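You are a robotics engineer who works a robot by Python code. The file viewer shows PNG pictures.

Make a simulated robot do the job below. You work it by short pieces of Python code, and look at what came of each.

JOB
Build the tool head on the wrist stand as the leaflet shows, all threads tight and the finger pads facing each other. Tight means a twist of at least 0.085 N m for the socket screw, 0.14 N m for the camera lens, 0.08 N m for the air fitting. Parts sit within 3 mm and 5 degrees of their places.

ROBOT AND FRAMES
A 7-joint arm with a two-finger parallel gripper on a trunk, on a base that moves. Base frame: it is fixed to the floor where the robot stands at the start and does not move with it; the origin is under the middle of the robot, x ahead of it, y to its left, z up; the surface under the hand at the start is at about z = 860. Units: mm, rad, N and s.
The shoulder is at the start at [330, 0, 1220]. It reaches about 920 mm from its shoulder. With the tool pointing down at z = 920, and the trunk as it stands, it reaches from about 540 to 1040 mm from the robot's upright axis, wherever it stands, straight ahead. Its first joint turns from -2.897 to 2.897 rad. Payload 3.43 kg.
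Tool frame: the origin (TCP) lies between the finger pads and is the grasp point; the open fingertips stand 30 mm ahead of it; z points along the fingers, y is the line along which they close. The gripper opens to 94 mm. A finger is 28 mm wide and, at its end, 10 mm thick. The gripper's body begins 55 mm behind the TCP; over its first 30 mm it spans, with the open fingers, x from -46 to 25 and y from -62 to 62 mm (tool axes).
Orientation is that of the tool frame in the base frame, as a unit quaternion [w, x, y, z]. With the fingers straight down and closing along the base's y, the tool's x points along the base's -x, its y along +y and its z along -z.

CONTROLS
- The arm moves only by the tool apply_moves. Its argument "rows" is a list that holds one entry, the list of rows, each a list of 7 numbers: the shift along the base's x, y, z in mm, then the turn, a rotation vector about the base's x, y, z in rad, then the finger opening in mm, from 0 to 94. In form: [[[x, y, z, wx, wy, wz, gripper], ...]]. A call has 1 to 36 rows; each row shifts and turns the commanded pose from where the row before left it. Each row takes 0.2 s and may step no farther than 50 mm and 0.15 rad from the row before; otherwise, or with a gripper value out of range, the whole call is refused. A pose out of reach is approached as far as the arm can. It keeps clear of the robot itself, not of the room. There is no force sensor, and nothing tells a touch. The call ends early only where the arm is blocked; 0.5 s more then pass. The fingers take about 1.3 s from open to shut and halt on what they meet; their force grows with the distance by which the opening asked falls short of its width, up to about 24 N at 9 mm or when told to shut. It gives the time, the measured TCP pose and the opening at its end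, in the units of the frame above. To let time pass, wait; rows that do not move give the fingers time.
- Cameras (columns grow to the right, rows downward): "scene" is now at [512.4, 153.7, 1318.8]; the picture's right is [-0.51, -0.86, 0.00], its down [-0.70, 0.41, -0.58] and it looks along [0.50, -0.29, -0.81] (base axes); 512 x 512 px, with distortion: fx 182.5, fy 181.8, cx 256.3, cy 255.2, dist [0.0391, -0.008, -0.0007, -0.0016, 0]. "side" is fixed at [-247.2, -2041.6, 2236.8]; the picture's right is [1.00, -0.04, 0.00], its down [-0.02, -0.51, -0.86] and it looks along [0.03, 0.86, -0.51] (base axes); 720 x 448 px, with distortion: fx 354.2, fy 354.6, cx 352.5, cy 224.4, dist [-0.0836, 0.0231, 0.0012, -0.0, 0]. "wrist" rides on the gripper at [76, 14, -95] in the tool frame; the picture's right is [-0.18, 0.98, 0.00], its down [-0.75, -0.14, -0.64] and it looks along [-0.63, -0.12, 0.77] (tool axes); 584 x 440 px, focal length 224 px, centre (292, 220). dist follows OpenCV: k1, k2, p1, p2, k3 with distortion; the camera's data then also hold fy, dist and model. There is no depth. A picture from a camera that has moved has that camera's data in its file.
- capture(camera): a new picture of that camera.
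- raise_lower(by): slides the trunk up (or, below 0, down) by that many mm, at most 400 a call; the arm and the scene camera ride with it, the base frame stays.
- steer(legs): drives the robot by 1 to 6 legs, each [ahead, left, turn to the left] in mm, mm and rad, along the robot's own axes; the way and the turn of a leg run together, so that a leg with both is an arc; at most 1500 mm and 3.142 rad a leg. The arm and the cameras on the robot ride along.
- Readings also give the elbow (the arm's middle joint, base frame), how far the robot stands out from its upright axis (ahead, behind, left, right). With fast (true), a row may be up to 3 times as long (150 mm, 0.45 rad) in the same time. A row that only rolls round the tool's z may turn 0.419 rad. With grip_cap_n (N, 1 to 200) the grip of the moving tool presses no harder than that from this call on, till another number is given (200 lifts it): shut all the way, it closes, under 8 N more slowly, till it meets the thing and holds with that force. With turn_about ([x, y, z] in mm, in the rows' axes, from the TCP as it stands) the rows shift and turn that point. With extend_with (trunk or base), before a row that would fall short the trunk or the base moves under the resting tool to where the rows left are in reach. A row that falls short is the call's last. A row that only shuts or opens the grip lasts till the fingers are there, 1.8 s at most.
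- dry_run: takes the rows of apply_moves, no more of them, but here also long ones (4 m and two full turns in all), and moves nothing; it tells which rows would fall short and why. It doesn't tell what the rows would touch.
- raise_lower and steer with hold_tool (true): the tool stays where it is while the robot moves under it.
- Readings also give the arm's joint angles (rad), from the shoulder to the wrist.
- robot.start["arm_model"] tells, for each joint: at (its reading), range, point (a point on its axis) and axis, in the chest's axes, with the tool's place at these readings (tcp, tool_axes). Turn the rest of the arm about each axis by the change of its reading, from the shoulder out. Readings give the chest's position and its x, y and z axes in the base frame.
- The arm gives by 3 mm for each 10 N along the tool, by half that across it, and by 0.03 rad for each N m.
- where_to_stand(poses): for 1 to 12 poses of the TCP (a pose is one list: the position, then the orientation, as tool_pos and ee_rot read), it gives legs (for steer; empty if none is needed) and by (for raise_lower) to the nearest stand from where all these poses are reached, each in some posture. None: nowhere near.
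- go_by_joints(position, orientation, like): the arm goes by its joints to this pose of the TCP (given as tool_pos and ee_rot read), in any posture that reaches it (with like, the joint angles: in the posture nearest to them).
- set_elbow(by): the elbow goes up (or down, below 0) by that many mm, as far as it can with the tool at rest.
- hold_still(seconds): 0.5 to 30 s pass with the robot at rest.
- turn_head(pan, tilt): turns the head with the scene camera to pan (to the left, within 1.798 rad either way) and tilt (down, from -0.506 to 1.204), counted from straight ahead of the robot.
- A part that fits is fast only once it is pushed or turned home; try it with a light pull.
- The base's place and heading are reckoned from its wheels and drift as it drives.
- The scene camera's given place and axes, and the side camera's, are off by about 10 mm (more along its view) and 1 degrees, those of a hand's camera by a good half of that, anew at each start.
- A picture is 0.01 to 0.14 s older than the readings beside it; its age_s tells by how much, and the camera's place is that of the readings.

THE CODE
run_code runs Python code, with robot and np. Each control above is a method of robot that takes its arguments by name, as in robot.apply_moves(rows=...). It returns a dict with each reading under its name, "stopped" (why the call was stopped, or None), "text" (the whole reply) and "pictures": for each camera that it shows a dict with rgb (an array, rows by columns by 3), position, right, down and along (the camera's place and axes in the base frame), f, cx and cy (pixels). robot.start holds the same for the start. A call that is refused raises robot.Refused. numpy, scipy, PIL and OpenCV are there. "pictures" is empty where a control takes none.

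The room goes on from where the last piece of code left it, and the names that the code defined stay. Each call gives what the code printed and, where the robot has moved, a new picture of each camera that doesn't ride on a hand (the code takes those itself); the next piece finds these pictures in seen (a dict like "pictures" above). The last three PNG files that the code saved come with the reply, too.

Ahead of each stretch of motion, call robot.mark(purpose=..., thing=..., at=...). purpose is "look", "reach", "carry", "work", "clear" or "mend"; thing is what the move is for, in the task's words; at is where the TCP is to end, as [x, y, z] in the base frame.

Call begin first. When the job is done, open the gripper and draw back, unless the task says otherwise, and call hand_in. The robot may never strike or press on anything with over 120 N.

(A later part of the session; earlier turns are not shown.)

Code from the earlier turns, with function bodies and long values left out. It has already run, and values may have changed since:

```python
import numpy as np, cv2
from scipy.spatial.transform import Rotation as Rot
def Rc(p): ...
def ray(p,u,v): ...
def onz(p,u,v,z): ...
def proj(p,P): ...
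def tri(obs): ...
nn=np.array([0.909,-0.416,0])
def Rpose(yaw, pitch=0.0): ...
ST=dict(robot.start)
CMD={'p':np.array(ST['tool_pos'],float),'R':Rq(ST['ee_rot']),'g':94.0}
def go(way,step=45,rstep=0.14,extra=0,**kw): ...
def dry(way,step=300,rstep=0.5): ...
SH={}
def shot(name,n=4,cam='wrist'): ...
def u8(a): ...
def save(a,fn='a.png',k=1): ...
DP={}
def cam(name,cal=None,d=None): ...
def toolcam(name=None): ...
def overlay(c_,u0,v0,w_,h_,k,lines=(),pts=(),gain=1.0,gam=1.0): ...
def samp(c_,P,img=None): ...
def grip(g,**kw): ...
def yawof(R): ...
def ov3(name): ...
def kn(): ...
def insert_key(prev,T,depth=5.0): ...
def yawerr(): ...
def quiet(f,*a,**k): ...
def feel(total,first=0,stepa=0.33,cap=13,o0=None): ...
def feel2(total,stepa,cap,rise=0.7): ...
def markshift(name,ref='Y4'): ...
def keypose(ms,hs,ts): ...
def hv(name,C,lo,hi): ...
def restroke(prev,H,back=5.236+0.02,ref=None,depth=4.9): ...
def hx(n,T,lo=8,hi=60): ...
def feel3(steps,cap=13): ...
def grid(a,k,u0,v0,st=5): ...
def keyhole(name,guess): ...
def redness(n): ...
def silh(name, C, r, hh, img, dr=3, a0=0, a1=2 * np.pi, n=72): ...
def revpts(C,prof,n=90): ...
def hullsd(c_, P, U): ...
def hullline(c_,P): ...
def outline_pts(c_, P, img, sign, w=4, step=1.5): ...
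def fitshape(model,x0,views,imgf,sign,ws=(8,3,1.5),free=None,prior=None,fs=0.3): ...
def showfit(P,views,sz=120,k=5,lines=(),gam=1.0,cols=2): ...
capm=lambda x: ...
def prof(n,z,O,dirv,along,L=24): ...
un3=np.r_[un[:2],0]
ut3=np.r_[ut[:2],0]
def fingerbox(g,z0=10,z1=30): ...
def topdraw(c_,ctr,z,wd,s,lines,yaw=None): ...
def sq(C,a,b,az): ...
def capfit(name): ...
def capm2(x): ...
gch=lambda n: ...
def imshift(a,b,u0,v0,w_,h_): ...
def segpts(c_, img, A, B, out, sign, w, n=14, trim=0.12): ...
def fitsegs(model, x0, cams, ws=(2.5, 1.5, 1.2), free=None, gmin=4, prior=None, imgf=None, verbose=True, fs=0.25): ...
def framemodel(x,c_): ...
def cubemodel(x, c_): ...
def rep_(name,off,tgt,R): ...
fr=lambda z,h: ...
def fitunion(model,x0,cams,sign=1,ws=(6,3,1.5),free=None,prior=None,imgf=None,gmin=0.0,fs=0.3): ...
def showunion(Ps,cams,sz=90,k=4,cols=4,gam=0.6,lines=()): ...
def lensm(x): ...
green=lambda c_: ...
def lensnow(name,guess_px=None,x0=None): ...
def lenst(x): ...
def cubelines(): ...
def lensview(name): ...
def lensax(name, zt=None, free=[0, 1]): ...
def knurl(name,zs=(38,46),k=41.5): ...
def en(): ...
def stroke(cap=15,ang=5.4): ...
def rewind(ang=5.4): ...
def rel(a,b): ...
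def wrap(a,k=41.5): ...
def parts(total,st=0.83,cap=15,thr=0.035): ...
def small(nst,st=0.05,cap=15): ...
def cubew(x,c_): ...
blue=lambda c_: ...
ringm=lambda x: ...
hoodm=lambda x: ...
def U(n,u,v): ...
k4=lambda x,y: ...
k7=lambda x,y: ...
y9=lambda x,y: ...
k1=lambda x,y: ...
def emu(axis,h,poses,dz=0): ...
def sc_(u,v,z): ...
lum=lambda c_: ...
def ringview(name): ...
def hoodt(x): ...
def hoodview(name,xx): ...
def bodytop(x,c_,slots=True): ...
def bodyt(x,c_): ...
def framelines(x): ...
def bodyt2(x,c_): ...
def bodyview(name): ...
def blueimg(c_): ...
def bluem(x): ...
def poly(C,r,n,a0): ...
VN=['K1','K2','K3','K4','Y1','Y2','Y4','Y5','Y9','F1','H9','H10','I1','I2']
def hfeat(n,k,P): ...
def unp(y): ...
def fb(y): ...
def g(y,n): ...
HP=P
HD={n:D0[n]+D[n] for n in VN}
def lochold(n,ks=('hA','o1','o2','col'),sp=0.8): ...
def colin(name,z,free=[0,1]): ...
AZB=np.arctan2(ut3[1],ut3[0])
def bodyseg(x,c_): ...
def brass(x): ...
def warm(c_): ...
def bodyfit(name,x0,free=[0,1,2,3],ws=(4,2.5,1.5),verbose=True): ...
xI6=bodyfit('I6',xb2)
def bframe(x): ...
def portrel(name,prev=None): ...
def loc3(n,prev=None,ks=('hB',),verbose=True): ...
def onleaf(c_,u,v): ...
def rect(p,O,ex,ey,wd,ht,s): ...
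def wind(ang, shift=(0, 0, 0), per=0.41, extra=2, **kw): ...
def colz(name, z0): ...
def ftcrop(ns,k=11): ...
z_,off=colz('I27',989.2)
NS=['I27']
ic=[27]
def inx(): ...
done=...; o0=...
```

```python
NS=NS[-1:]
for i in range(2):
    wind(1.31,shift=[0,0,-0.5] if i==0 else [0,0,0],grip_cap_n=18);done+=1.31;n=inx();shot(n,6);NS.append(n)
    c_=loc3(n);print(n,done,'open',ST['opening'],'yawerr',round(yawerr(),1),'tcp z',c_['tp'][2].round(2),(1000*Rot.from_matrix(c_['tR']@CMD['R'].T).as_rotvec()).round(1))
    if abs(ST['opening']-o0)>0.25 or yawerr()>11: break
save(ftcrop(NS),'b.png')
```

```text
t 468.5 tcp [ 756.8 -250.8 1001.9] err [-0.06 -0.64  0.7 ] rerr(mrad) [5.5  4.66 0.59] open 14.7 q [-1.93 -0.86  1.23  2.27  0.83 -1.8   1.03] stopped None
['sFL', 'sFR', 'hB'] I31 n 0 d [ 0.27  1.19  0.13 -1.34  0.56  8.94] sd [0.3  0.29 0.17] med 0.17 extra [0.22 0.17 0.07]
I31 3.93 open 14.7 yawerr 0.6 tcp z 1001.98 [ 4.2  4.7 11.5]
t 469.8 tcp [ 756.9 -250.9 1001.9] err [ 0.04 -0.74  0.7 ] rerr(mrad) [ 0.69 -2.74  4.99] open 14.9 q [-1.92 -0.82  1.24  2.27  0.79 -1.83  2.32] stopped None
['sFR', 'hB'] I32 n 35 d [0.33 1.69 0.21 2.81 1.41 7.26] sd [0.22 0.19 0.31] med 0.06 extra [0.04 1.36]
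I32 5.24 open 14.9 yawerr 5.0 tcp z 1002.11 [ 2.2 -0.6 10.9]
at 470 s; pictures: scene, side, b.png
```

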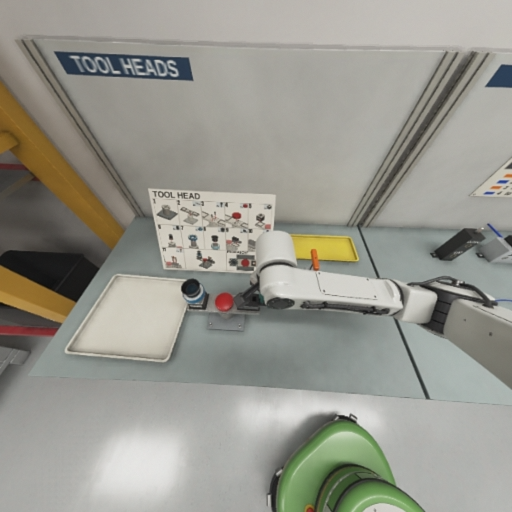

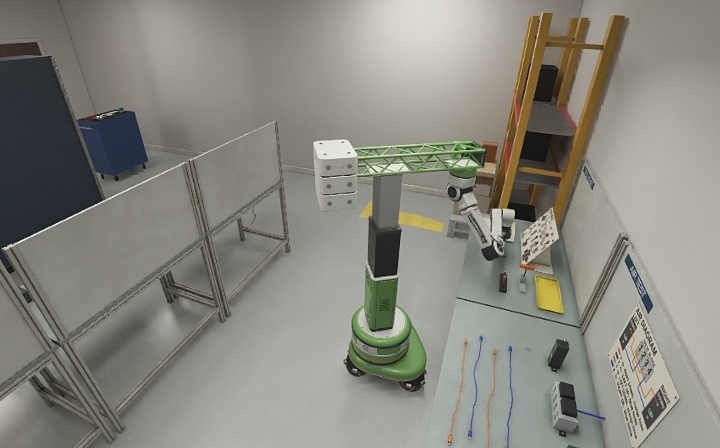

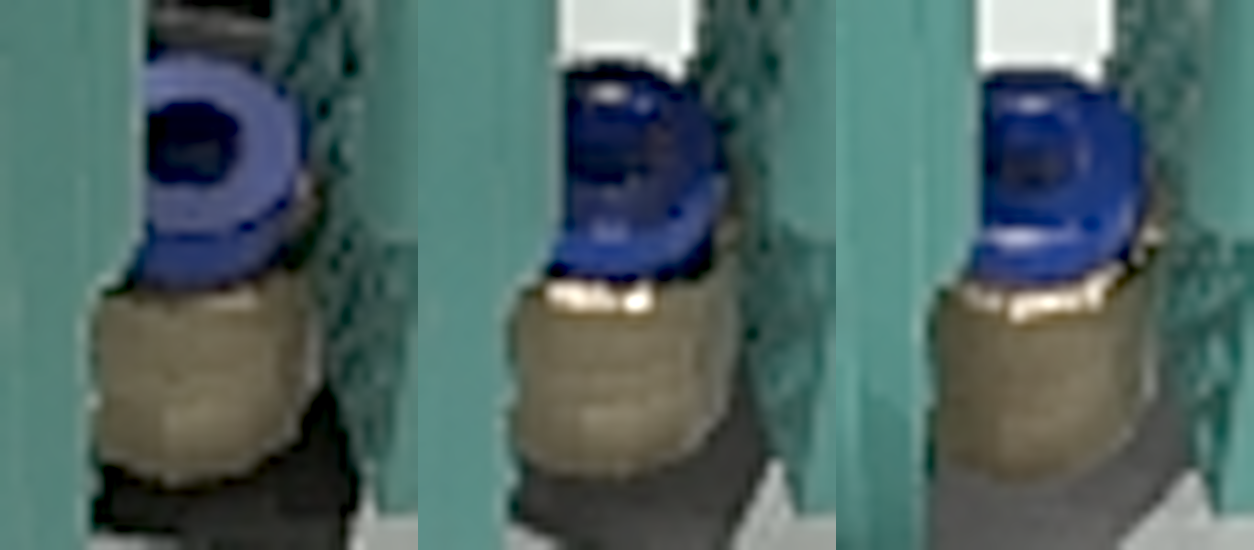

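```python
NS=NS[-1:]
for i in range(2):
    wind(0.17,grip_cap_n=18);done+=0.17;n=inx();shot(n,8);NS.append(n)
    c_=loc3(n,NS[-2],verbose=False);print(n,done,'open',ST['opening'],'yawerr',round(yawerr(),1),'tcp z',c_['tp'][2].round(2),(1000*Rot.from_matrix(c_['tR']@CMD['R'].T).as_rotvec()).round(1))
save(ftcrop(NS,14),'b.png')
def unwrap(n,ztop,cx=0.3,r=8.1):
    c_=toolcam(n);an=np.radians(np.arange(-50,75,0.5));zs=ztop+np.arange(2.5,22,0.1)
    P=np.stack([cx+r*np.cos(an)[None]+0*zs[:,None],-r*np.sin(an)[None]+0*zs[:,None],zs[:,None]+0*an[None]],-1)
    im=np.stack([samp(c_,P,c_['rgb'][...,k]) for k in range(3)],-1);m=np.median(im[60:160]);return np.clip((im/m-0.55)*260,0,255)
L=['I16','I17','I20','I21','I24','I25','I28','I29','I30','I31']+NS
ims=[unwrap(n,13.3) for n in L]
while len(ims)%7: ims.append(0*ims[0])
save(np.vstack([np.hstack(ims[i:i+7]) for i in range(0,len(ims),7)]),'a.png')
```

```text
t 470.5 tcp [ 757.  -251.  1001.9] err [ 0.14 -0.84  0.7 ] rerr(mrad) [-2.34 -3.24 10.2 ] open 14.9 q [-1.93 -0.84  1.23  2.27  0.81 -1.81  2.5 ] stopped None
I33 5.41 open 14.9 yawerr 10.2 tcp z 1001.09 [-0.4 -6.3 12.6]
t 471.2 tcp [ 757.  -251.2 1001.9] err [ 0.14 -1.04  0.7 ] rerr(mrad) [-1.3  -1.52  9.26] open 14.9 q [-1.92 -0.79  1.26  2.26  0.78 -1.86  2.63] stopped None
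I34 5.58 open 14.9 yawerr 9.3 tcp z 1002.02 [-0.  -0.2 12.4]
at 471 s; pictures: scene, side, b.png, a.png
```

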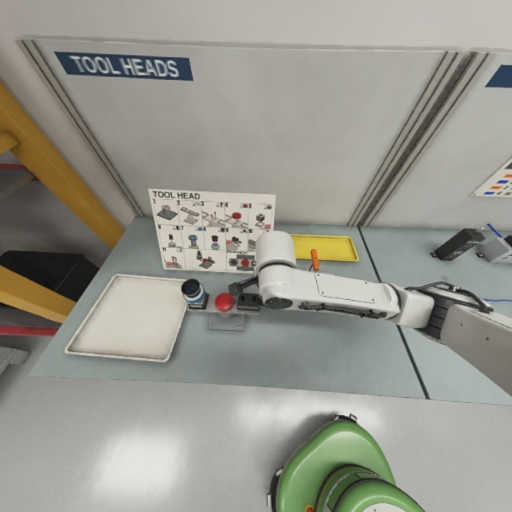

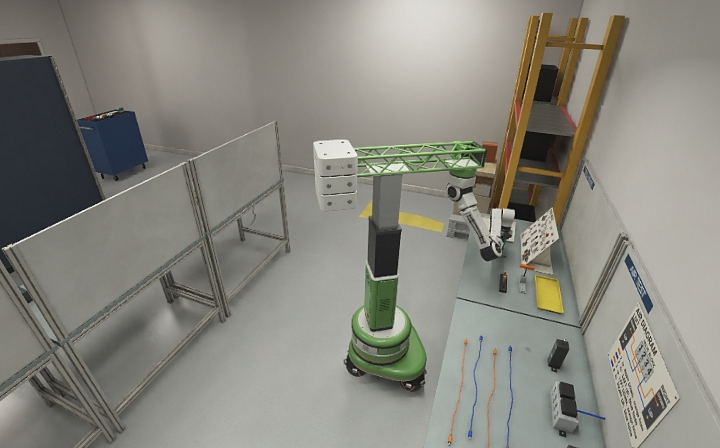

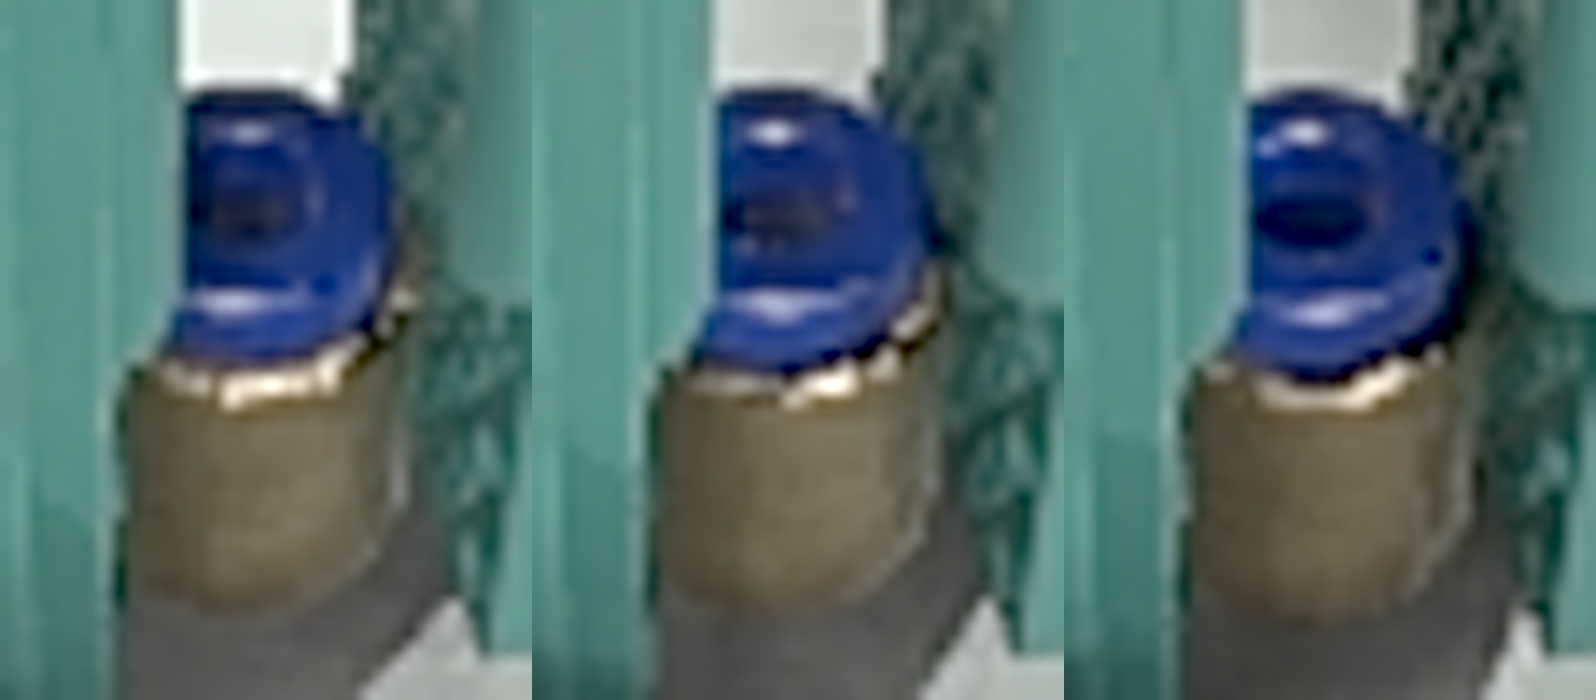

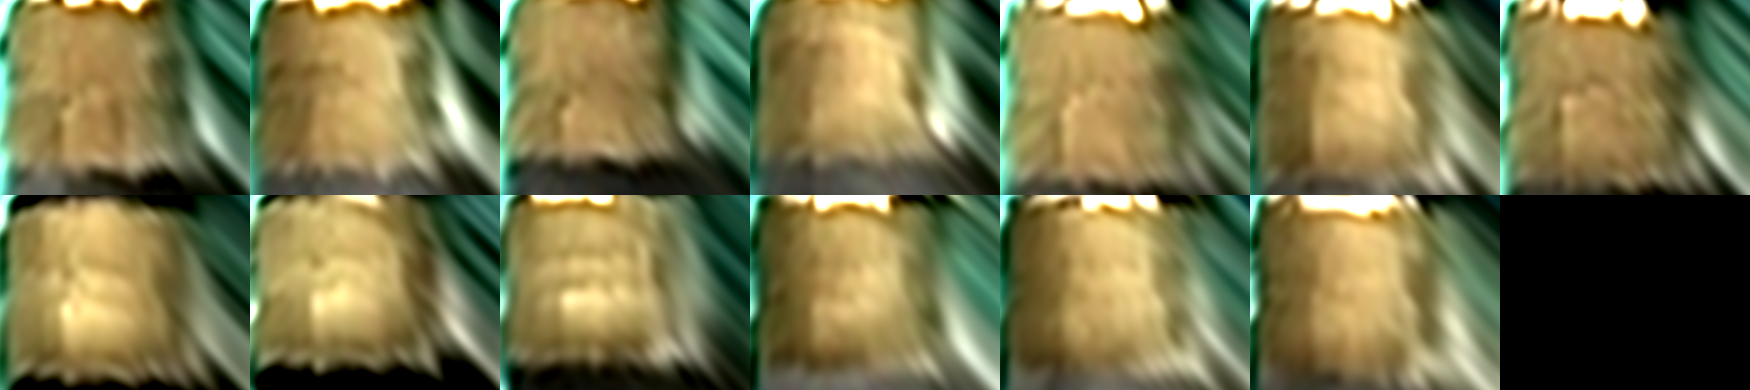

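```python
def rim(n):
    tcn=toolcam(n);x=quiet(fitunion,bluem,[0.2,0,5.99,13.3,16.75],{n:tcn},sign=-1,imgf=blueimg,ws=(2.5,1.5),free=[0]) if SH[n]['open']<17 else quiet(fitunion,bluem,[0.2,0,5.99,13.3,16.75],{n:tcn},sign=-1,imgf=blueimg,ws=(3,2,1.5),free=[0,1])
    if SH[n]['open']<17: x[1]=-0.05
    an=np.radians(np.arange(-70,90,0.25));rs=np.arange(5.5,10,0.05)
    P=np.stack([x[0]+rs[:,None]*np.cos(an)[None],x[1]-rs[:,None]*np.sin(an)[None],17.2+0*rs[:,None]*an[None]],-1)
    im=np.stack([samp(tcn,P,tcn['rgb'][...,k]) for k in range(3)],-1);im=u8(255*(np.clip(im,0,255)/255)**0.6).copy()
    # ticks: room azimuths 9+30k ; tool angle an (towards -y) rises with room azimuth
    y=yawof(cam(n)['tR'])+np.pi
    for k in range(12):
        a=wrap(np.radians(9+30*k)-y);i=int((np.degrees(a)+70)*4)
        if 0<=i<im.shape[1]: im[-10:,i-1:i+1]=(0,255,0)
    cv2.putText(im,n+' %.0f'%np.degrees(y),(3,14),0,0.5,(255,255,0),1);return im
L=['I3','I4','I12','I13','I14','I17','I18','I21','I22','I25','I26','I27','I28','I31','I32','I33','I34','I34']
save(np.hstack([np.vstack([rim(n) for n in L[:9]]),np.vstack([rim(n) for n in L[9:]])]),'a.png',1.4)
```

```text
at 471 s; pictures: a.png
```

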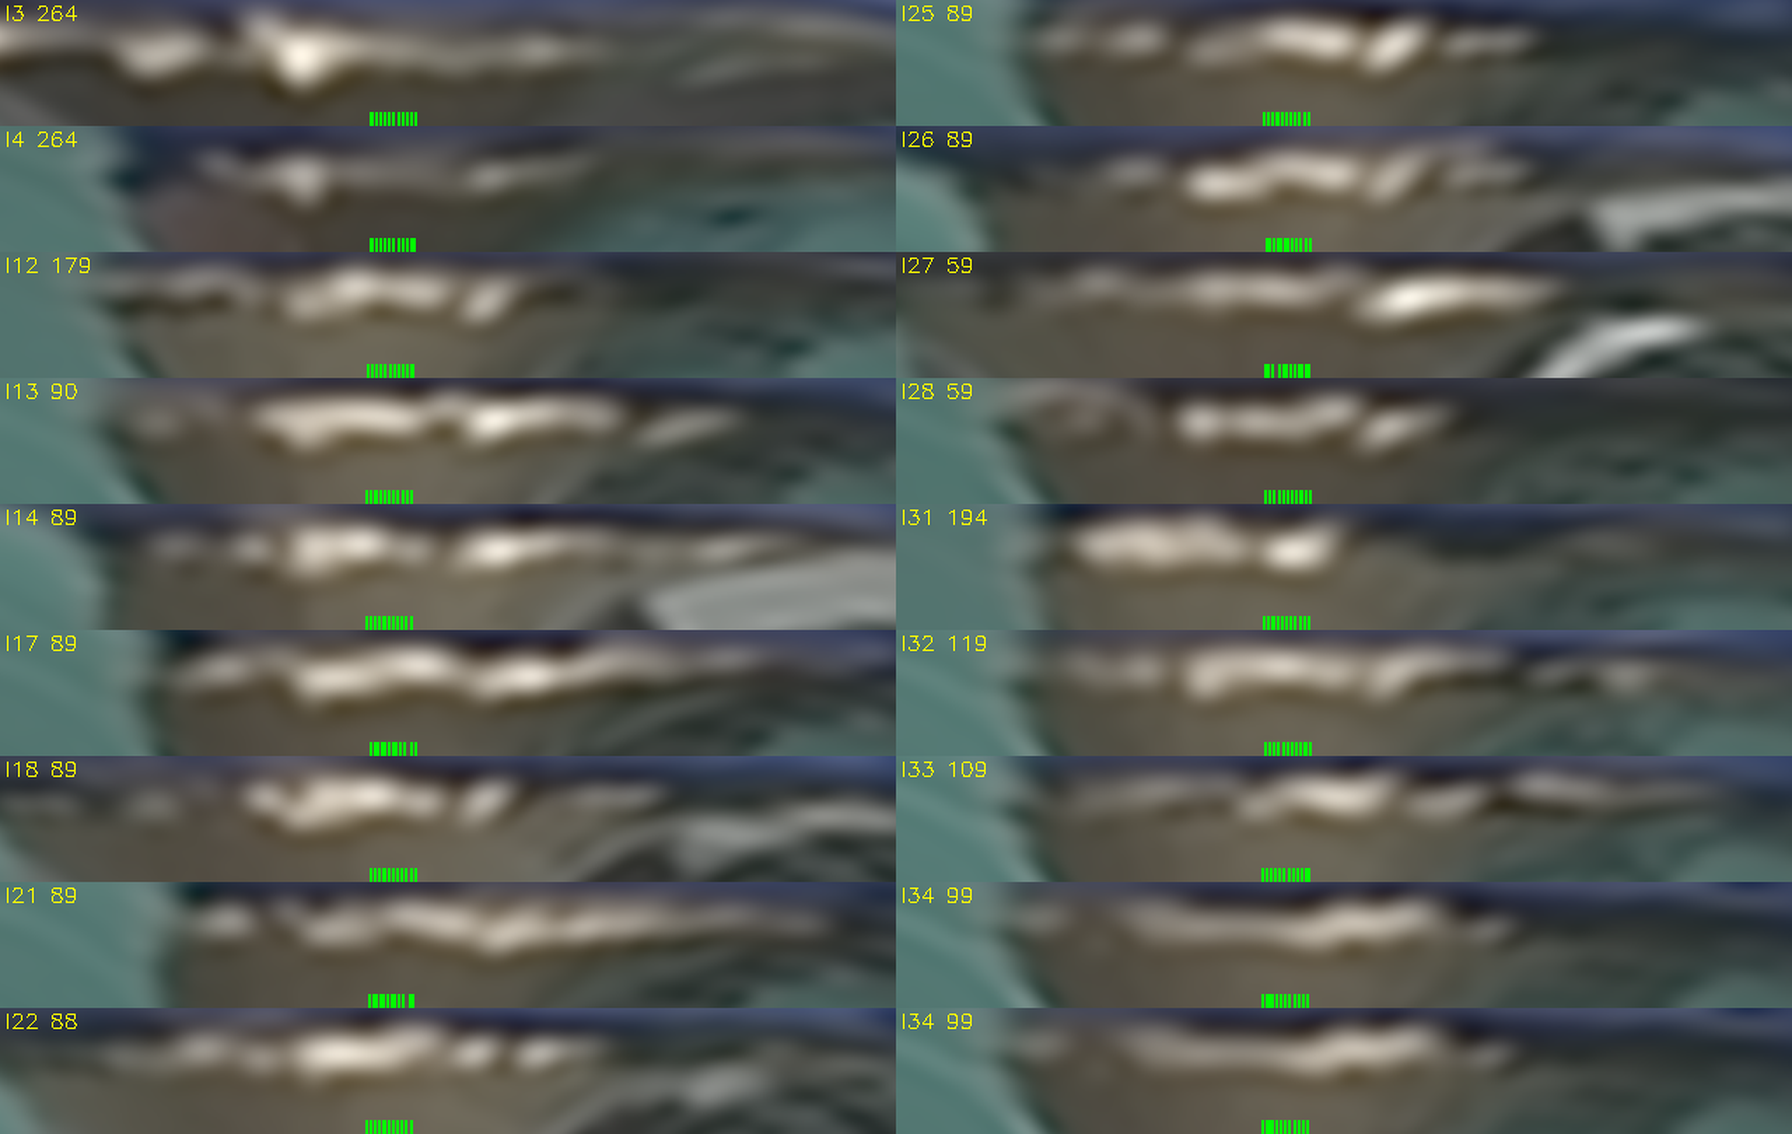

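```python
for n in VN: DP[n]=HD[n].copy()
AZH=np.arctan2(*(HP['hB']-HP['hA'])[[1,0]]);print('holder az',AZH,'plate az',AZB)
def boxp(C,az,u0,u1,hw,z0,z1):
    u=np.array([np.cos(az),np.sin(az),0]);v=np.array([-u[1],u[0],0])
    return np.array([np.r_[C[:2],0]+a*u+b*v+[0,0,z] for a in(u0,u1) for b in(-hw,hw) for z in(z0,z1)])
def orange(c_): r=c_['rgb'];return (r[...,0]-r[...,2])*1.5
def padm(x): return [boxp(x[:2],x[2],-x[3]/2,x[3]/2,x[4]/2,x[5],x[6])]
uh=np.array([np.cos(AZH),np.sin(AZH),0])
XP={}
for k,P0,names in (('f1',[738,-425],['K2','K3','K4','F1','H9','H10','I12','I30']),('f2',[716.2,-470.5],['K1','K2','K3','K4','F1','H9','H10','I12','I1'])):
    names=[n for n in names if n!='I30']
    cs_={n:cam(n) for n in names};obs=[]
    for n,c_ in cs_.items():
        b=orange(c_);u=proj(c_,np.r_[P0,910]-6*uh)[0];yy,xx=np.mgrid[:440,:584];z=((np.r_[P0,910]-c_['position'])@Rc(c_))[2]
        m=(b>70)&((xx-u[0])**2+(yy-u[1])**2<(20*224/z)**2);obs.append((c_,xx[m].mean(),yy[m].mean()))
    X,e=tri(obs);print(X,np.abs(e).max(1))
    x=fitunion(padm,[X[0],X[1],AZH,4,14,X[2]-8,X[2]+8],cs_,sign=-1,imgf=orange,ws=(4,2.5,1.5));XP[k]=x
    save(showunion(padm(x),cs_,sz=70,k=5,cols=5),'a.png' if k=='f1' else 'b.png')
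```

```text
holder az 1.1645170802939169 plate az 1.1637963267948965
[ 732.25 -435.2   912.78] [1.89 2.17 1.72 0.21 2.26 1.03 1.02]
fit [733.35, -433.15, 1.14, 4.65, 13.35, 902.37, 919.44] {'K2': (63, 0.1), 'K3': (71, 0.08), 'K4': (59, 0.09), 'F1': (33, 0.19), 'H9': (40, 0.12), 'H10': (37, 0.12), 'I12': (46, 0.1)}
[ 712.54 -480.81  913.45] [0.89 3.08 3.71 2.82 0.99 2.56 1.45 1.41 0.39]
fit [713.55, -479.01, 1.14, 4.79, 13.51, 902.29, 919.42] {'K1': (36, 0.26), 'K2': (78, 0.09), 'K3': (91, 0.1), 'K4': (72, 0.09), 'F1': (38, 0.27), 'H9': (43, 0.19), 'H10': (40, 0.17), 'I12': (50, 0.14), 'I1': (51, 0.27)}
at 471 s; pictures: a.png, b.png
```

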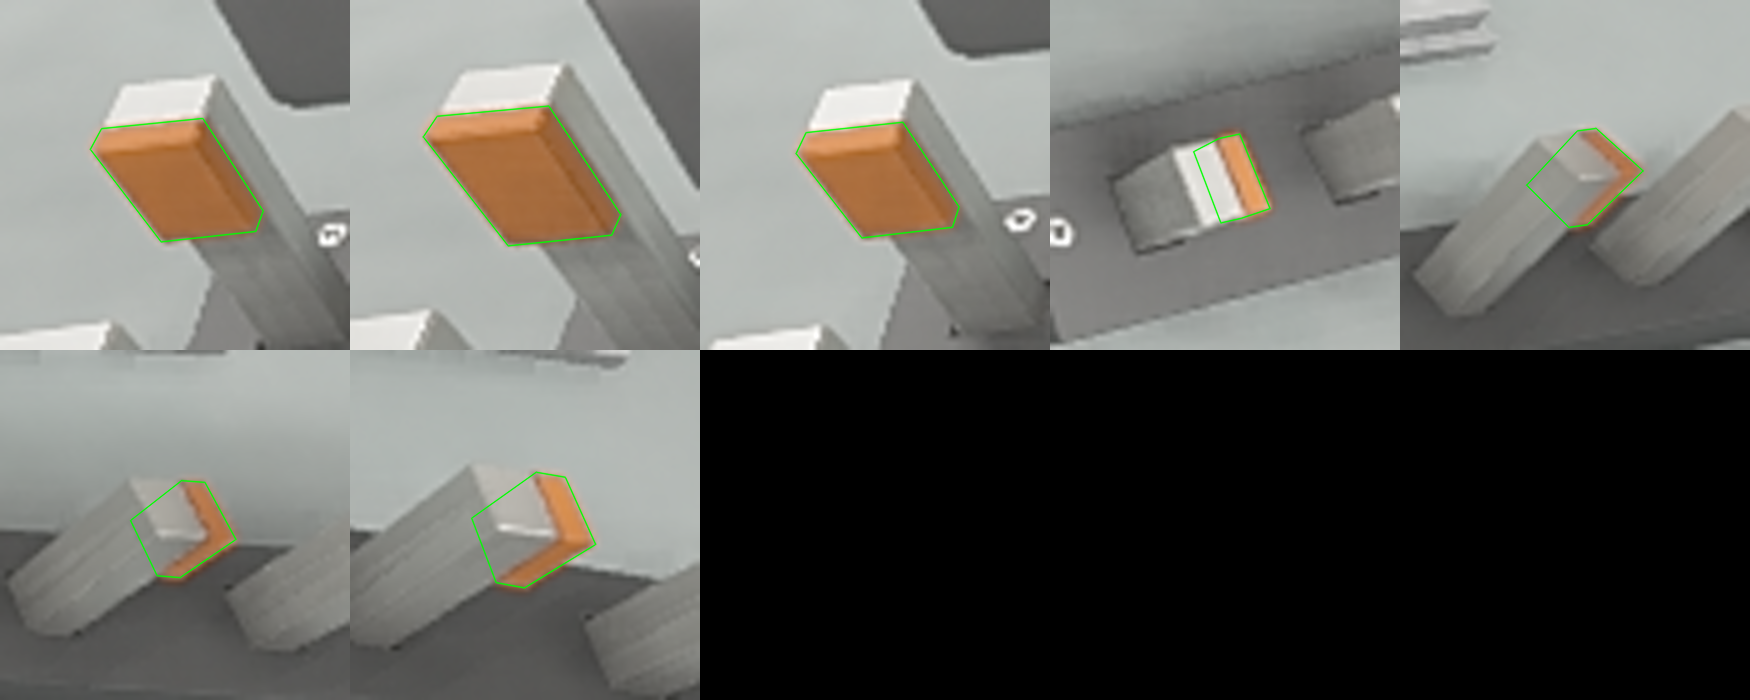

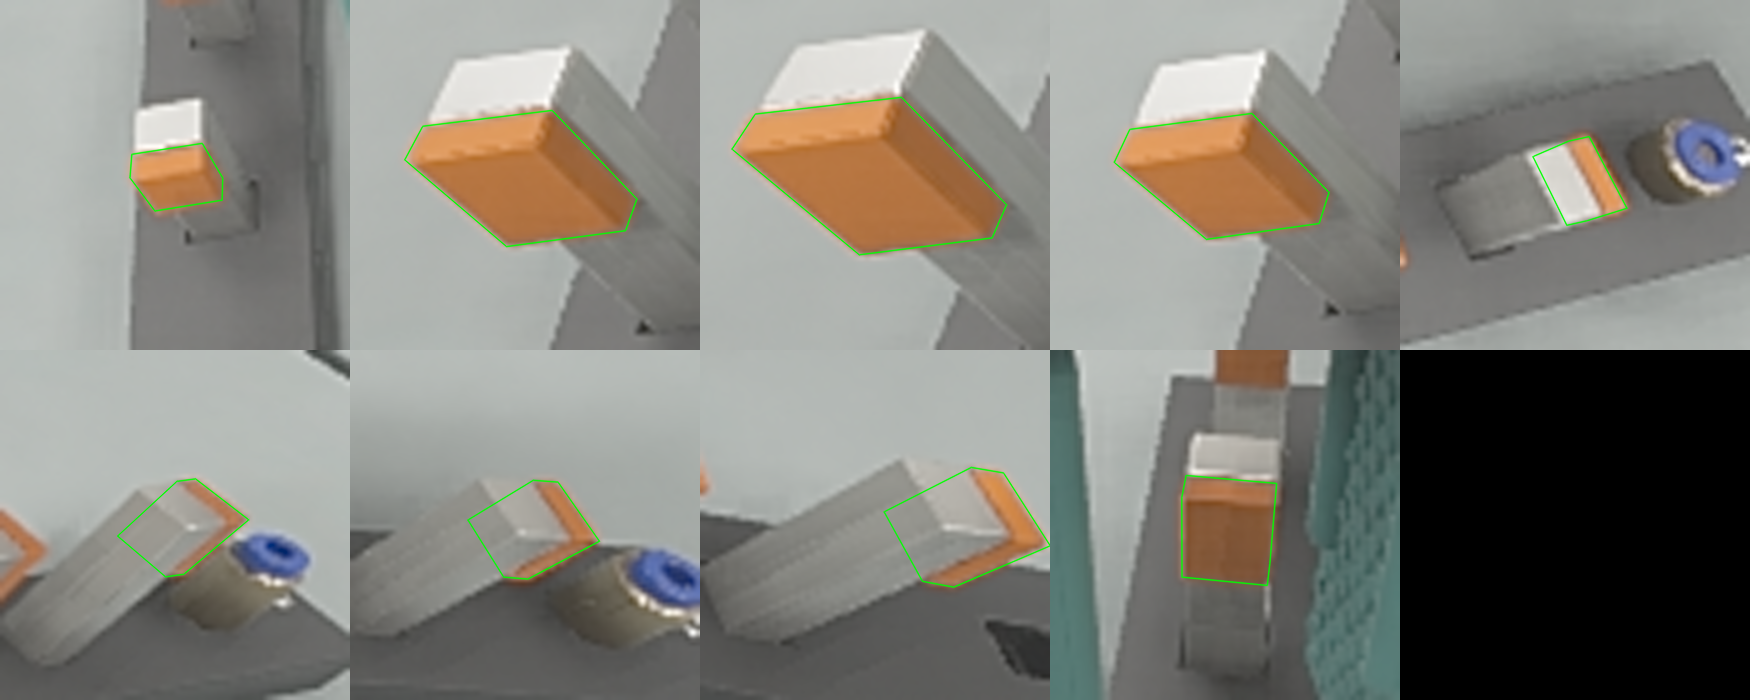

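```python
tc0=toolcam('I1')
for u,v in [(152,163),(469,130)]: print('hand low corner',onz(tc0,583-u,439-v,-55).round(1))
def onx(c_,u,v,x): d_=ray(c_,583-u,439-v);o=np.array(c_['position']);return o+d_*(x-o[0])/d_[0]
xx_=onz(tc0,583-152,439-163,-55)[0]
for u,v in [(107,86),(514,57),(66,2),(541,2)]: print('hand upper',onx(tc0,u,v,xx_).round(1))
def hm(x): return [boxp(x[:2],x[2],-x[3],x[3],x[4],x[5],x[6])]
cs_={n:cam(n) for n in ['H10','I12','I6','H9','F1']}
xk=fitunion(hm,[841,-462,np.arctan2(nn[1],nn[0]),40,8,969,985],cs_,sign=-1,imgf=orange,ws=(6,3,1.5))
save(showunion(hm(xk),cs_,sz=120,k=3,cols=5),'a.png')
mid=(HP['hA']+HP['hB'])/2;F1=mid+50*uh;F2=mid.copy()
vh=np.array([uh[1],-uh[0],0]);print('handle corners rel f1 (n,t,z)',np.c_[(hm(xk)[0]-F1)@vh,(hm(xk)[0]-F1)@uh,hm(xk)[0][:,2]].round(1))
c_=cam('I7');x=bodyfit('I7',xI6);o_,B_=bframe(x)
ims=[]
for d_ in (10,12,14,16):
    ls=[(sq(o_+B_@[s*17,0,-d_],10.8,14.8,x[3]),(0,255,0)) for s in(-1,1)]+[(sq(o_+B_@[s*17,0,-0.7],10.8,14.8,x[3]),(255,0,0)) for s in(-1,1)]
    ims.append(overlay(c_,300,275,90,125,5,ls,gam=0.45))
save(np.hstack(ims),'b.png')
```

```text
hand low corner [ 25.8  45.5 -55. ]
hand low corner [ 26.6 -44.2 -55. ]
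hand upper [ 25.8  45.6 -72.8]
hand upper [ 25.8 -44.6 -73. ]
hand upper [ 25.8  44.5 -84.5]
hand upper [ 25.8 -42.6 -82.5]
fit [840.56, -458.59, -0.41, 39.33, 6.64, 966.72, 984.5] {'H10': (70, 0.29), 'I12': (93, 0.33), 'I6': (136, 0.19), 'H9': (79, 0.51), 'F1': (100, 0.23)}
handle corners rel f1 (n,t,z) [[ 69.4   4.8 966.7]
 [ 69.4   4.8 984.5]
 [ 69.5  18.1 966.7]
 [ 69.5  18.1 984.5]
 [148.1   4.2 966.7]
 [148.1   4.2 984.5]
 [148.2  17.5 966.7]
 [148.2  17.5 984.5]]
fit [779.166, -198.016, 986.189, 1.161, 30.4, 16.96, 17.0, 5.95, 8.17] {'I7': (168, 0.2)}
at 471 s; pictures: a.png, b.png
```

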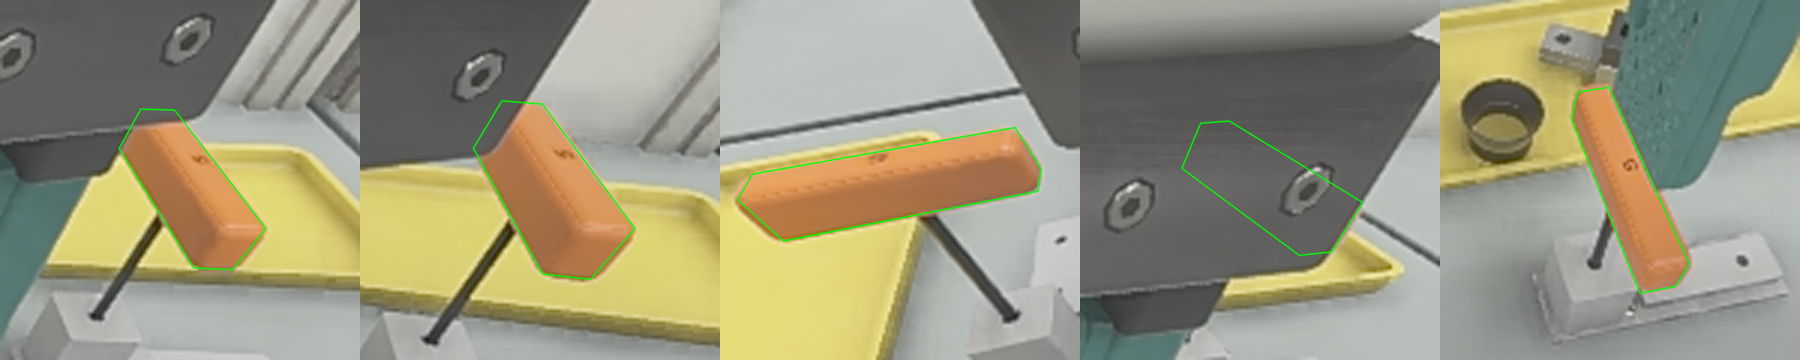

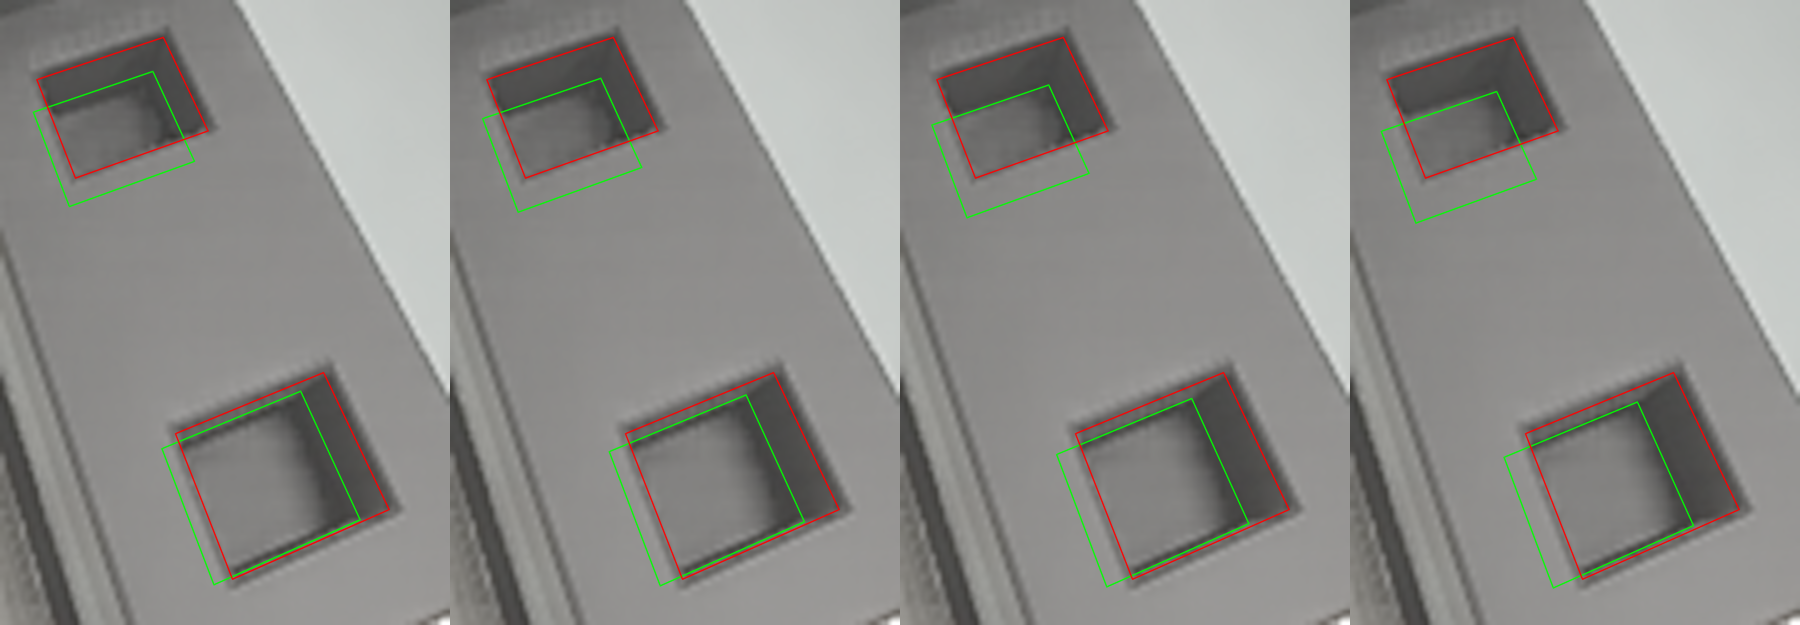

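```python
YA=AZH-np.pi;RA=Rpose(YA);p0=CMD['p'].copy();y0=yawof(CMD['R'])
way=[(p0+[0,0,33],CMD['R'],22.5,17),(np.array([751.0,-296,1028]),Rpose(y0+0.25*(YA-y0)),30),(np.r_[F1[:2]-[0.6,0.8],960],RA,30)]
dry(way+[(np.r_[F1[:2],929],RA,30)])
robot.mark(purpose='clear',thing='air fitting',at=[float(p0[0]),float(p0[1]),float(p0[2]+33)])
grip(22.5,grip_cap_n=200);shot('I35',6);c_=loc3('I35','I34');z5,off=colz('I35',988.8);print((1000*Rot.from_matrix(c_['tR']@CMD['R'].T).as_rotvec()).round(1))
go(way[:1])
shot('I36',8)
robot.mark(purpose='reach',thing='first finger',at=[float(F1[0]),float(F1[1]),930.0])
go(way[1:],step=40,extra=1)
shot('J1',8);save(SH['J1']['rgb'][::-1,::-1],'a.png',2);save(SH['I36']['rgb'][::-1,::-1],'b.png',2)
```

```text
5 every row is in reach
t 472.0 tcp [ 757.  -250.8 1001.9] err [ 0.14 -0.64  0.7 ] rerr(mrad) [ 3.46 -8.25  2.1 ] open 22.6 q [-1.91 -0.78  1.25  2.26  0.77 -1.85  2.63] stopped None
['sFR', 'hB'] I35 n 21 d [0.22 1.37 0.04 1.47 0.73 3.86] sd [0.24 0.21 0.27] med 0.07 extra [0.04 0.09]
I35 collar top 988.35 side miss 0.44 in tool [ 0.74 -0.58 13.16] hand off n,t 0.96 -0.24 tcp z 1001.51
[ 3.2 -8.4  4.4]
t 472.8 tcp [ 757.  -249.9 1035.6] err [0.14 0.26 1.4 ] rerr(mrad) [ 3.46 -8.25  2.1 ] open 22.6 q [-1.94 -0.81  1.33  2.33  0.84 -1.93  2.68] stopped None
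t 474.7 tcp [ 736.1 -427.1  959.4] err [ 0.5  -0.47 -0.6 ] rerr(mrad) [-1.14 -5.54  7.6 ] open 29.8 q [-1.36 -0.81  1.11  2.21  0.71 -1.72  2.69] stopped None
at 475 s; pictures: scene, side, a.png, b.png
```

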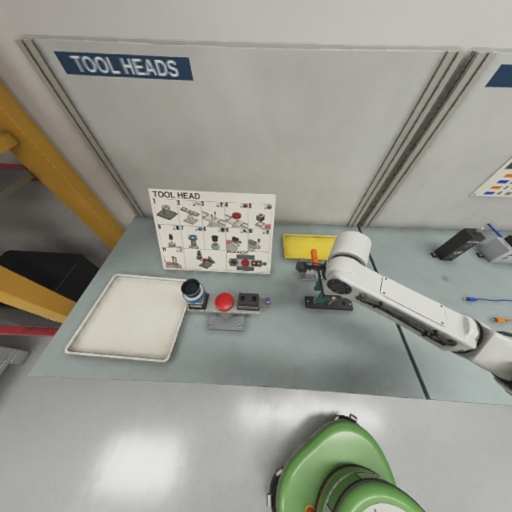

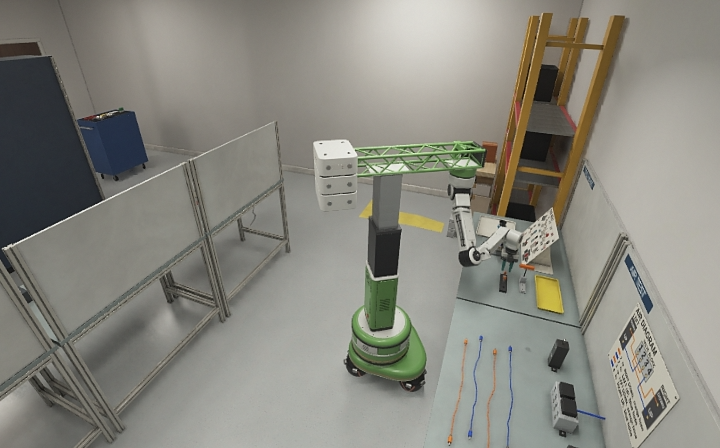

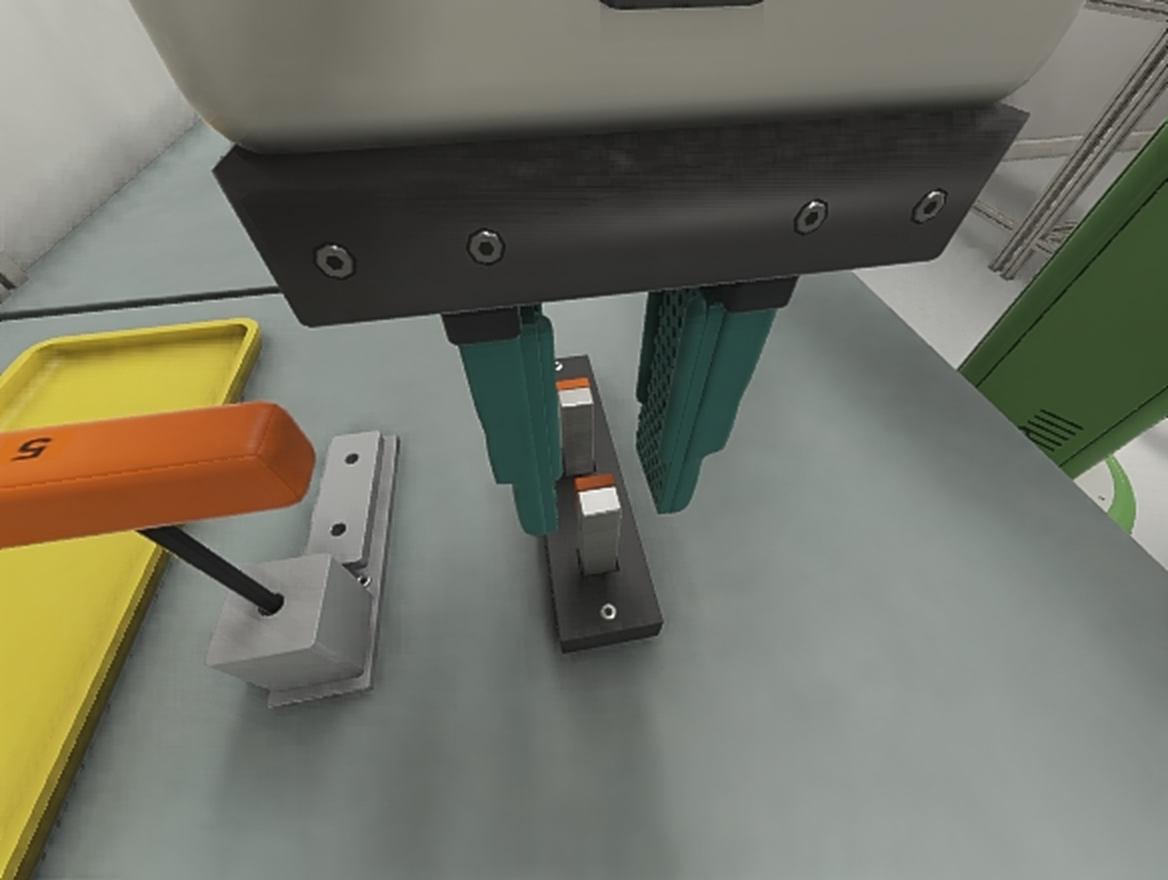

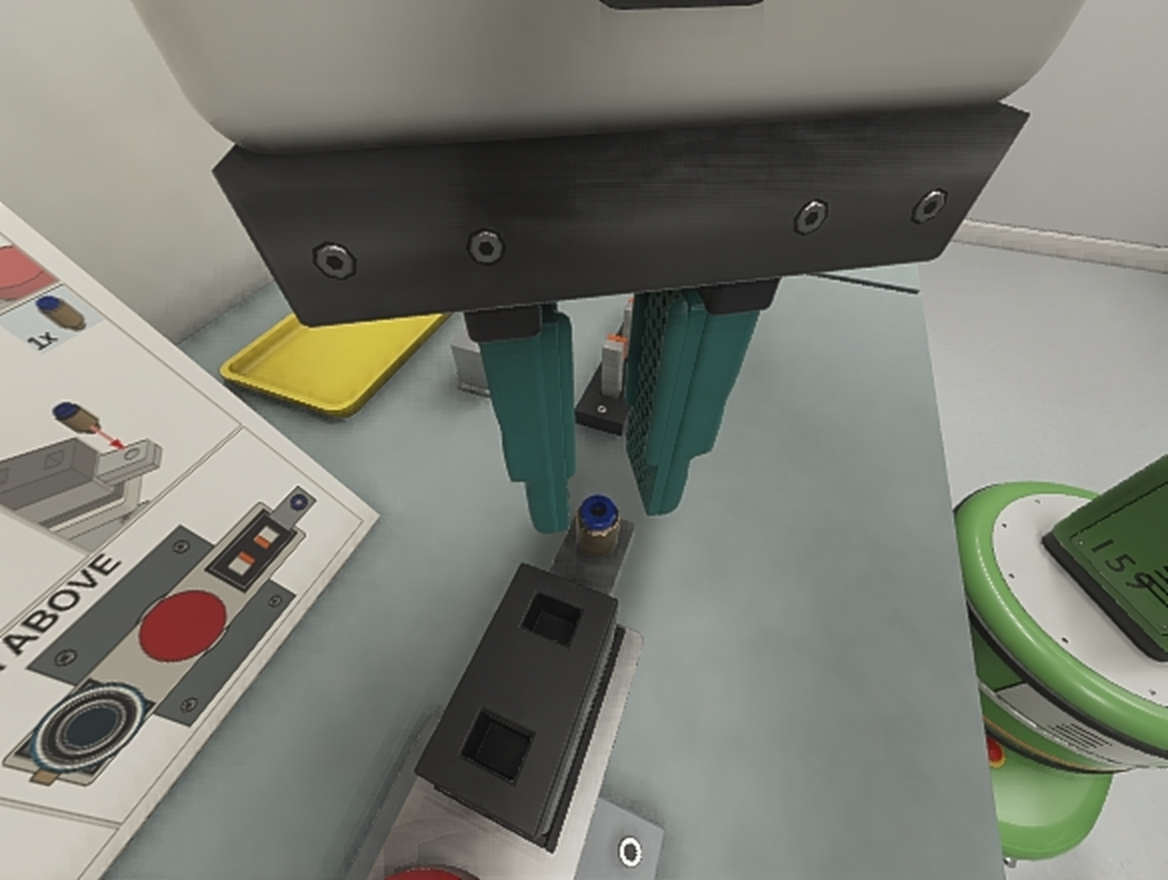

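```python
c_=lochold('J1',ks=('hB','o1','o2'))
def barm(x):
    # x: cx,cy,az(u points away from pad),top z, thick, width, bottom z
    return [boxp(x[:2],x[2],-x[4]/2,x[4]/2,x[5]/2,x[6],x[3]),boxp(x[:2],x[2],-x[4]/2-4.8,-x[4]/2,x[5]/2-0.2,x[3]-17.4,x[3]-0.2)]
def bartop(x,c_):
    C=np.r_[x[:2],x[3]];u=np.array([np.cos(x[2]),np.sin(x[2]),0]);v=np.array([-u[1],u[0],0]);a,b=x[4]/2,x[5]/2
    return [(C+n_*d_-t_*l,C+n_*d_+t_*l,n_,-1) for n_,d_,t_,l in [(u,a,v,b),(-u,a,v,b),(v,b,u,a),(-v,b,u,a)]]
blue=lambda c_:c_['rgb'][...,2]
cs_={n:cam(n) for n in ['K2','K3','K4','F1','J1']}
xf1=fitsegs(bartop,[*F1[:2],AZH,919.7,10,14,873.3],cs_,ws=(3,2,1.5),free=[0,1,2,3,4,5],imgf=blue)
xf2=fitsegs(bartop,[*F2[:2],AZH,919.7,10,14,873.3],cs_,ws=(3,2,1.5),free=[0,1,2,3,4,5],imgf=blue)
x1=fitsegs(bartop,xf1,{'J1':c_},ws=(3,2,1.5),free=[0,1],imgf=blue)
print('rel nominal',(xf1[:2]-F1[:2]).round(2),(xf2[:2]-F2[:2]).round(2))
print('in tool',c_['tR'].T@(np.r_[x1[:2],x1[3]]-c_['tp']),'hand-cmd',c_['tp']-CMD['p'],(1000*Rot.from_matrix(c_['tR']@CMD['R'].T).as_rotvec()).round(1))
ls=[(np.array([s[0],s[1]]),(0,255,0)) for s in bartop(xf1,c_)+bartop(xf2,c_)]+[(sq(np.r_[xf1[:2],873.3],10,14,AZH),(255,0,0))]
save(np.hstack([overlay(c_,268,180,55,115,9,ls,gam=0.6),overlay(c_,268,180,55,115,9,[],gam=0.6)]),'a.png')
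```

```text
J1 n 0 d [ 0.31  0.27 -0.06  0.65 -0.05  1.24] sd [0.21 0.22 0.36] med 0.07 extra [0.07 0.07 0.12]
fit [736.116, -425.8, 1.175, 919.333, 9.541, 12.701, 873.3] {'K2': (56, 0.16), 'K3': (56, 0.24), 'K4': (56, 0.14), 'F1': (56, 0.26), 'J1': (56, 0.16)}
fit [716.24, -471.71, 1.187, 919.287, 9.519, 12.76, 873.3] {'K2': (56, 0.15), 'K3': (56, 0.2), 'K4': (56, 0.2), 'F1': (56, 0.2), 'J1': (56, 0.15)}
fit [736.195, -425.754, 1.175, 919.333, 9.541, 12.701, 873.3] {'J1': (56, 0.15)}
rel nominal [-0.08  0.03] [-0.2   0.05]
in tool [ 0.07 -0.43 40.29] hand-cmd [ 0.7   0.65 -0.37] [-0.2 -6.6  8.4]
at 475 s; pictures: a.png
```

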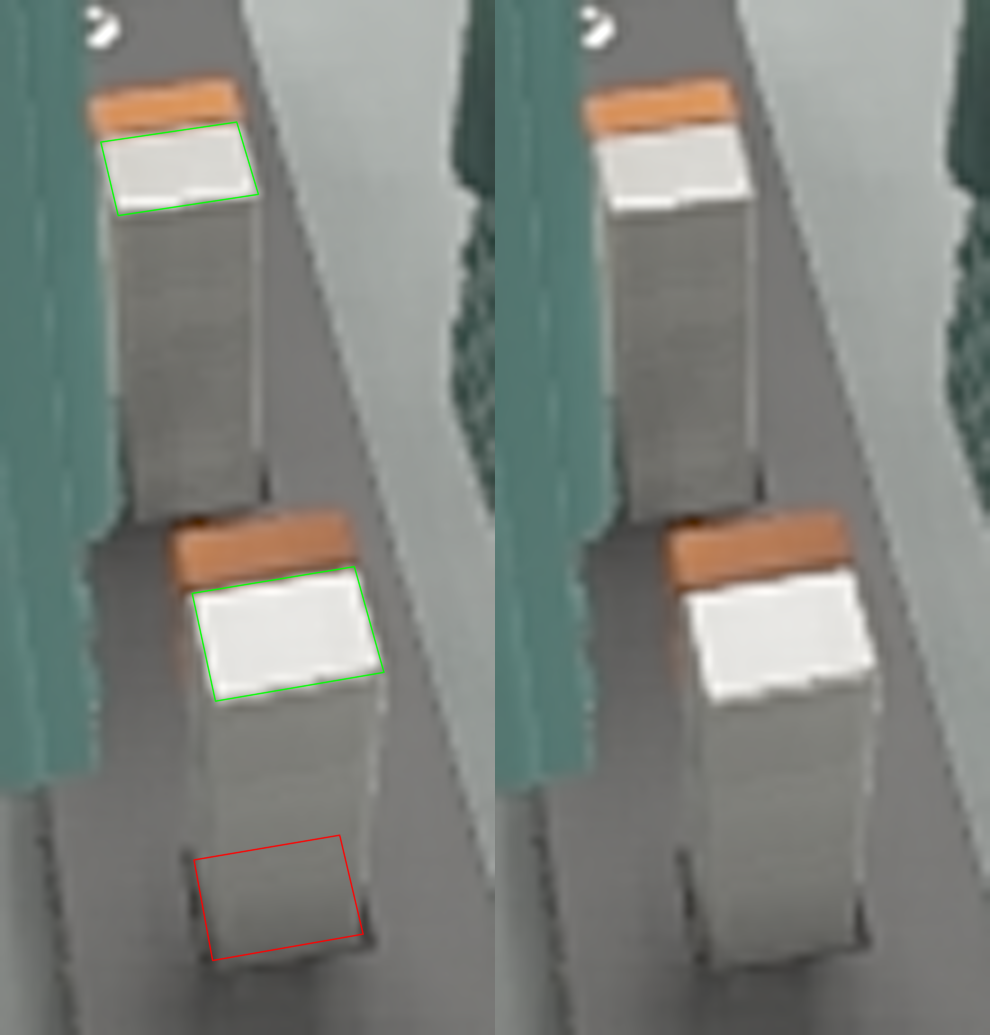

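```python
go([(CMD['p']+[0,0,-31.0],RA,24)],step=14,extra=1)
shot('J2',8);c_=lochold('J2',ks=('hB','o1','o2'));x1=fitsegs(bartop,xf1,{'J2':c_},ws=(3,2,1.5),free=[0,1],imgf=blue)
t2=c_['tR'].T@(np.r_[x1[:2],x1[3]]-c_['tp']);print('in tool',t2,(1000*Rot.from_matrix(c_['tR']@CMD['R'].T).as_rotvec()).round(1))
if abs(t2[1])<1.6:
    grip(0,grip_cap_n=200)
    shot('J3',8);c_=lochold('J3',ks=('hB','o1','o2'));print('in tool',c_['tR'].T@(np.r_[x1[:2],x1[3]]-c_['tp']),(1000*Rot.from_matrix(c_['tR']@CMD['R'].T).as_rotvec()).round(1))
    save(np.hstack([overlay(cam(n),265,190,70,110,8,[(np.array([s[0],s[1]]),(0,255,0)) for s in bartop(xf1,c_)]+[(sq(np.r_[xf1[:2],873.3],10,14,AZH),(255,0,0))],gam=0.6) for n in ('J2','J3')]),'a.png')
```

```text
t 475.9 tcp [ 735.6 -428.1  928.4] err [ 0.   -1.47 -0.6 ] rerr(mrad) [-1.14 -5.54  7.6 ] open 23.6 q [-1.35 -0.78  1.06  2.14  0.66 -1.66  2.66] stopped None
J2 n 0 d [ 0.33  1.24  0.65  0.23 -0.46  1.28] sd [0.17 0.19 0.33] med 0.11 extra [0.11 0.13 0.02]
fit [735.988, -425.694, 1.175, 919.333, 9.541, 12.701, 873.3] {'J2': (56, 0.15)}
in tool [ 0.19 -0.24 10.27] [-1.  -6.6  9.2]
t 476.9 tcp [ 735.8 -428.1  928.1] err [ 0.2  -1.47 -0.9 ] rerr(mrad) [-1.14 -5.54  7.6 ] open 13.2 q [-1.35 -0.78  1.06  2.14  0.66 -1.66  2.66] stopped None
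J3 n 0 d [ 0.26  1.4   0.7  -0.08 -0.59  0.82] sd [0.17 0.19 0.33] med 0.08 extra [0.1  0.08 0.05]
in tool [ 0.   -0.3  10.08] [-1.5 -6.6  8.8]
at 477 s; pictures: scene, side, a.png
```

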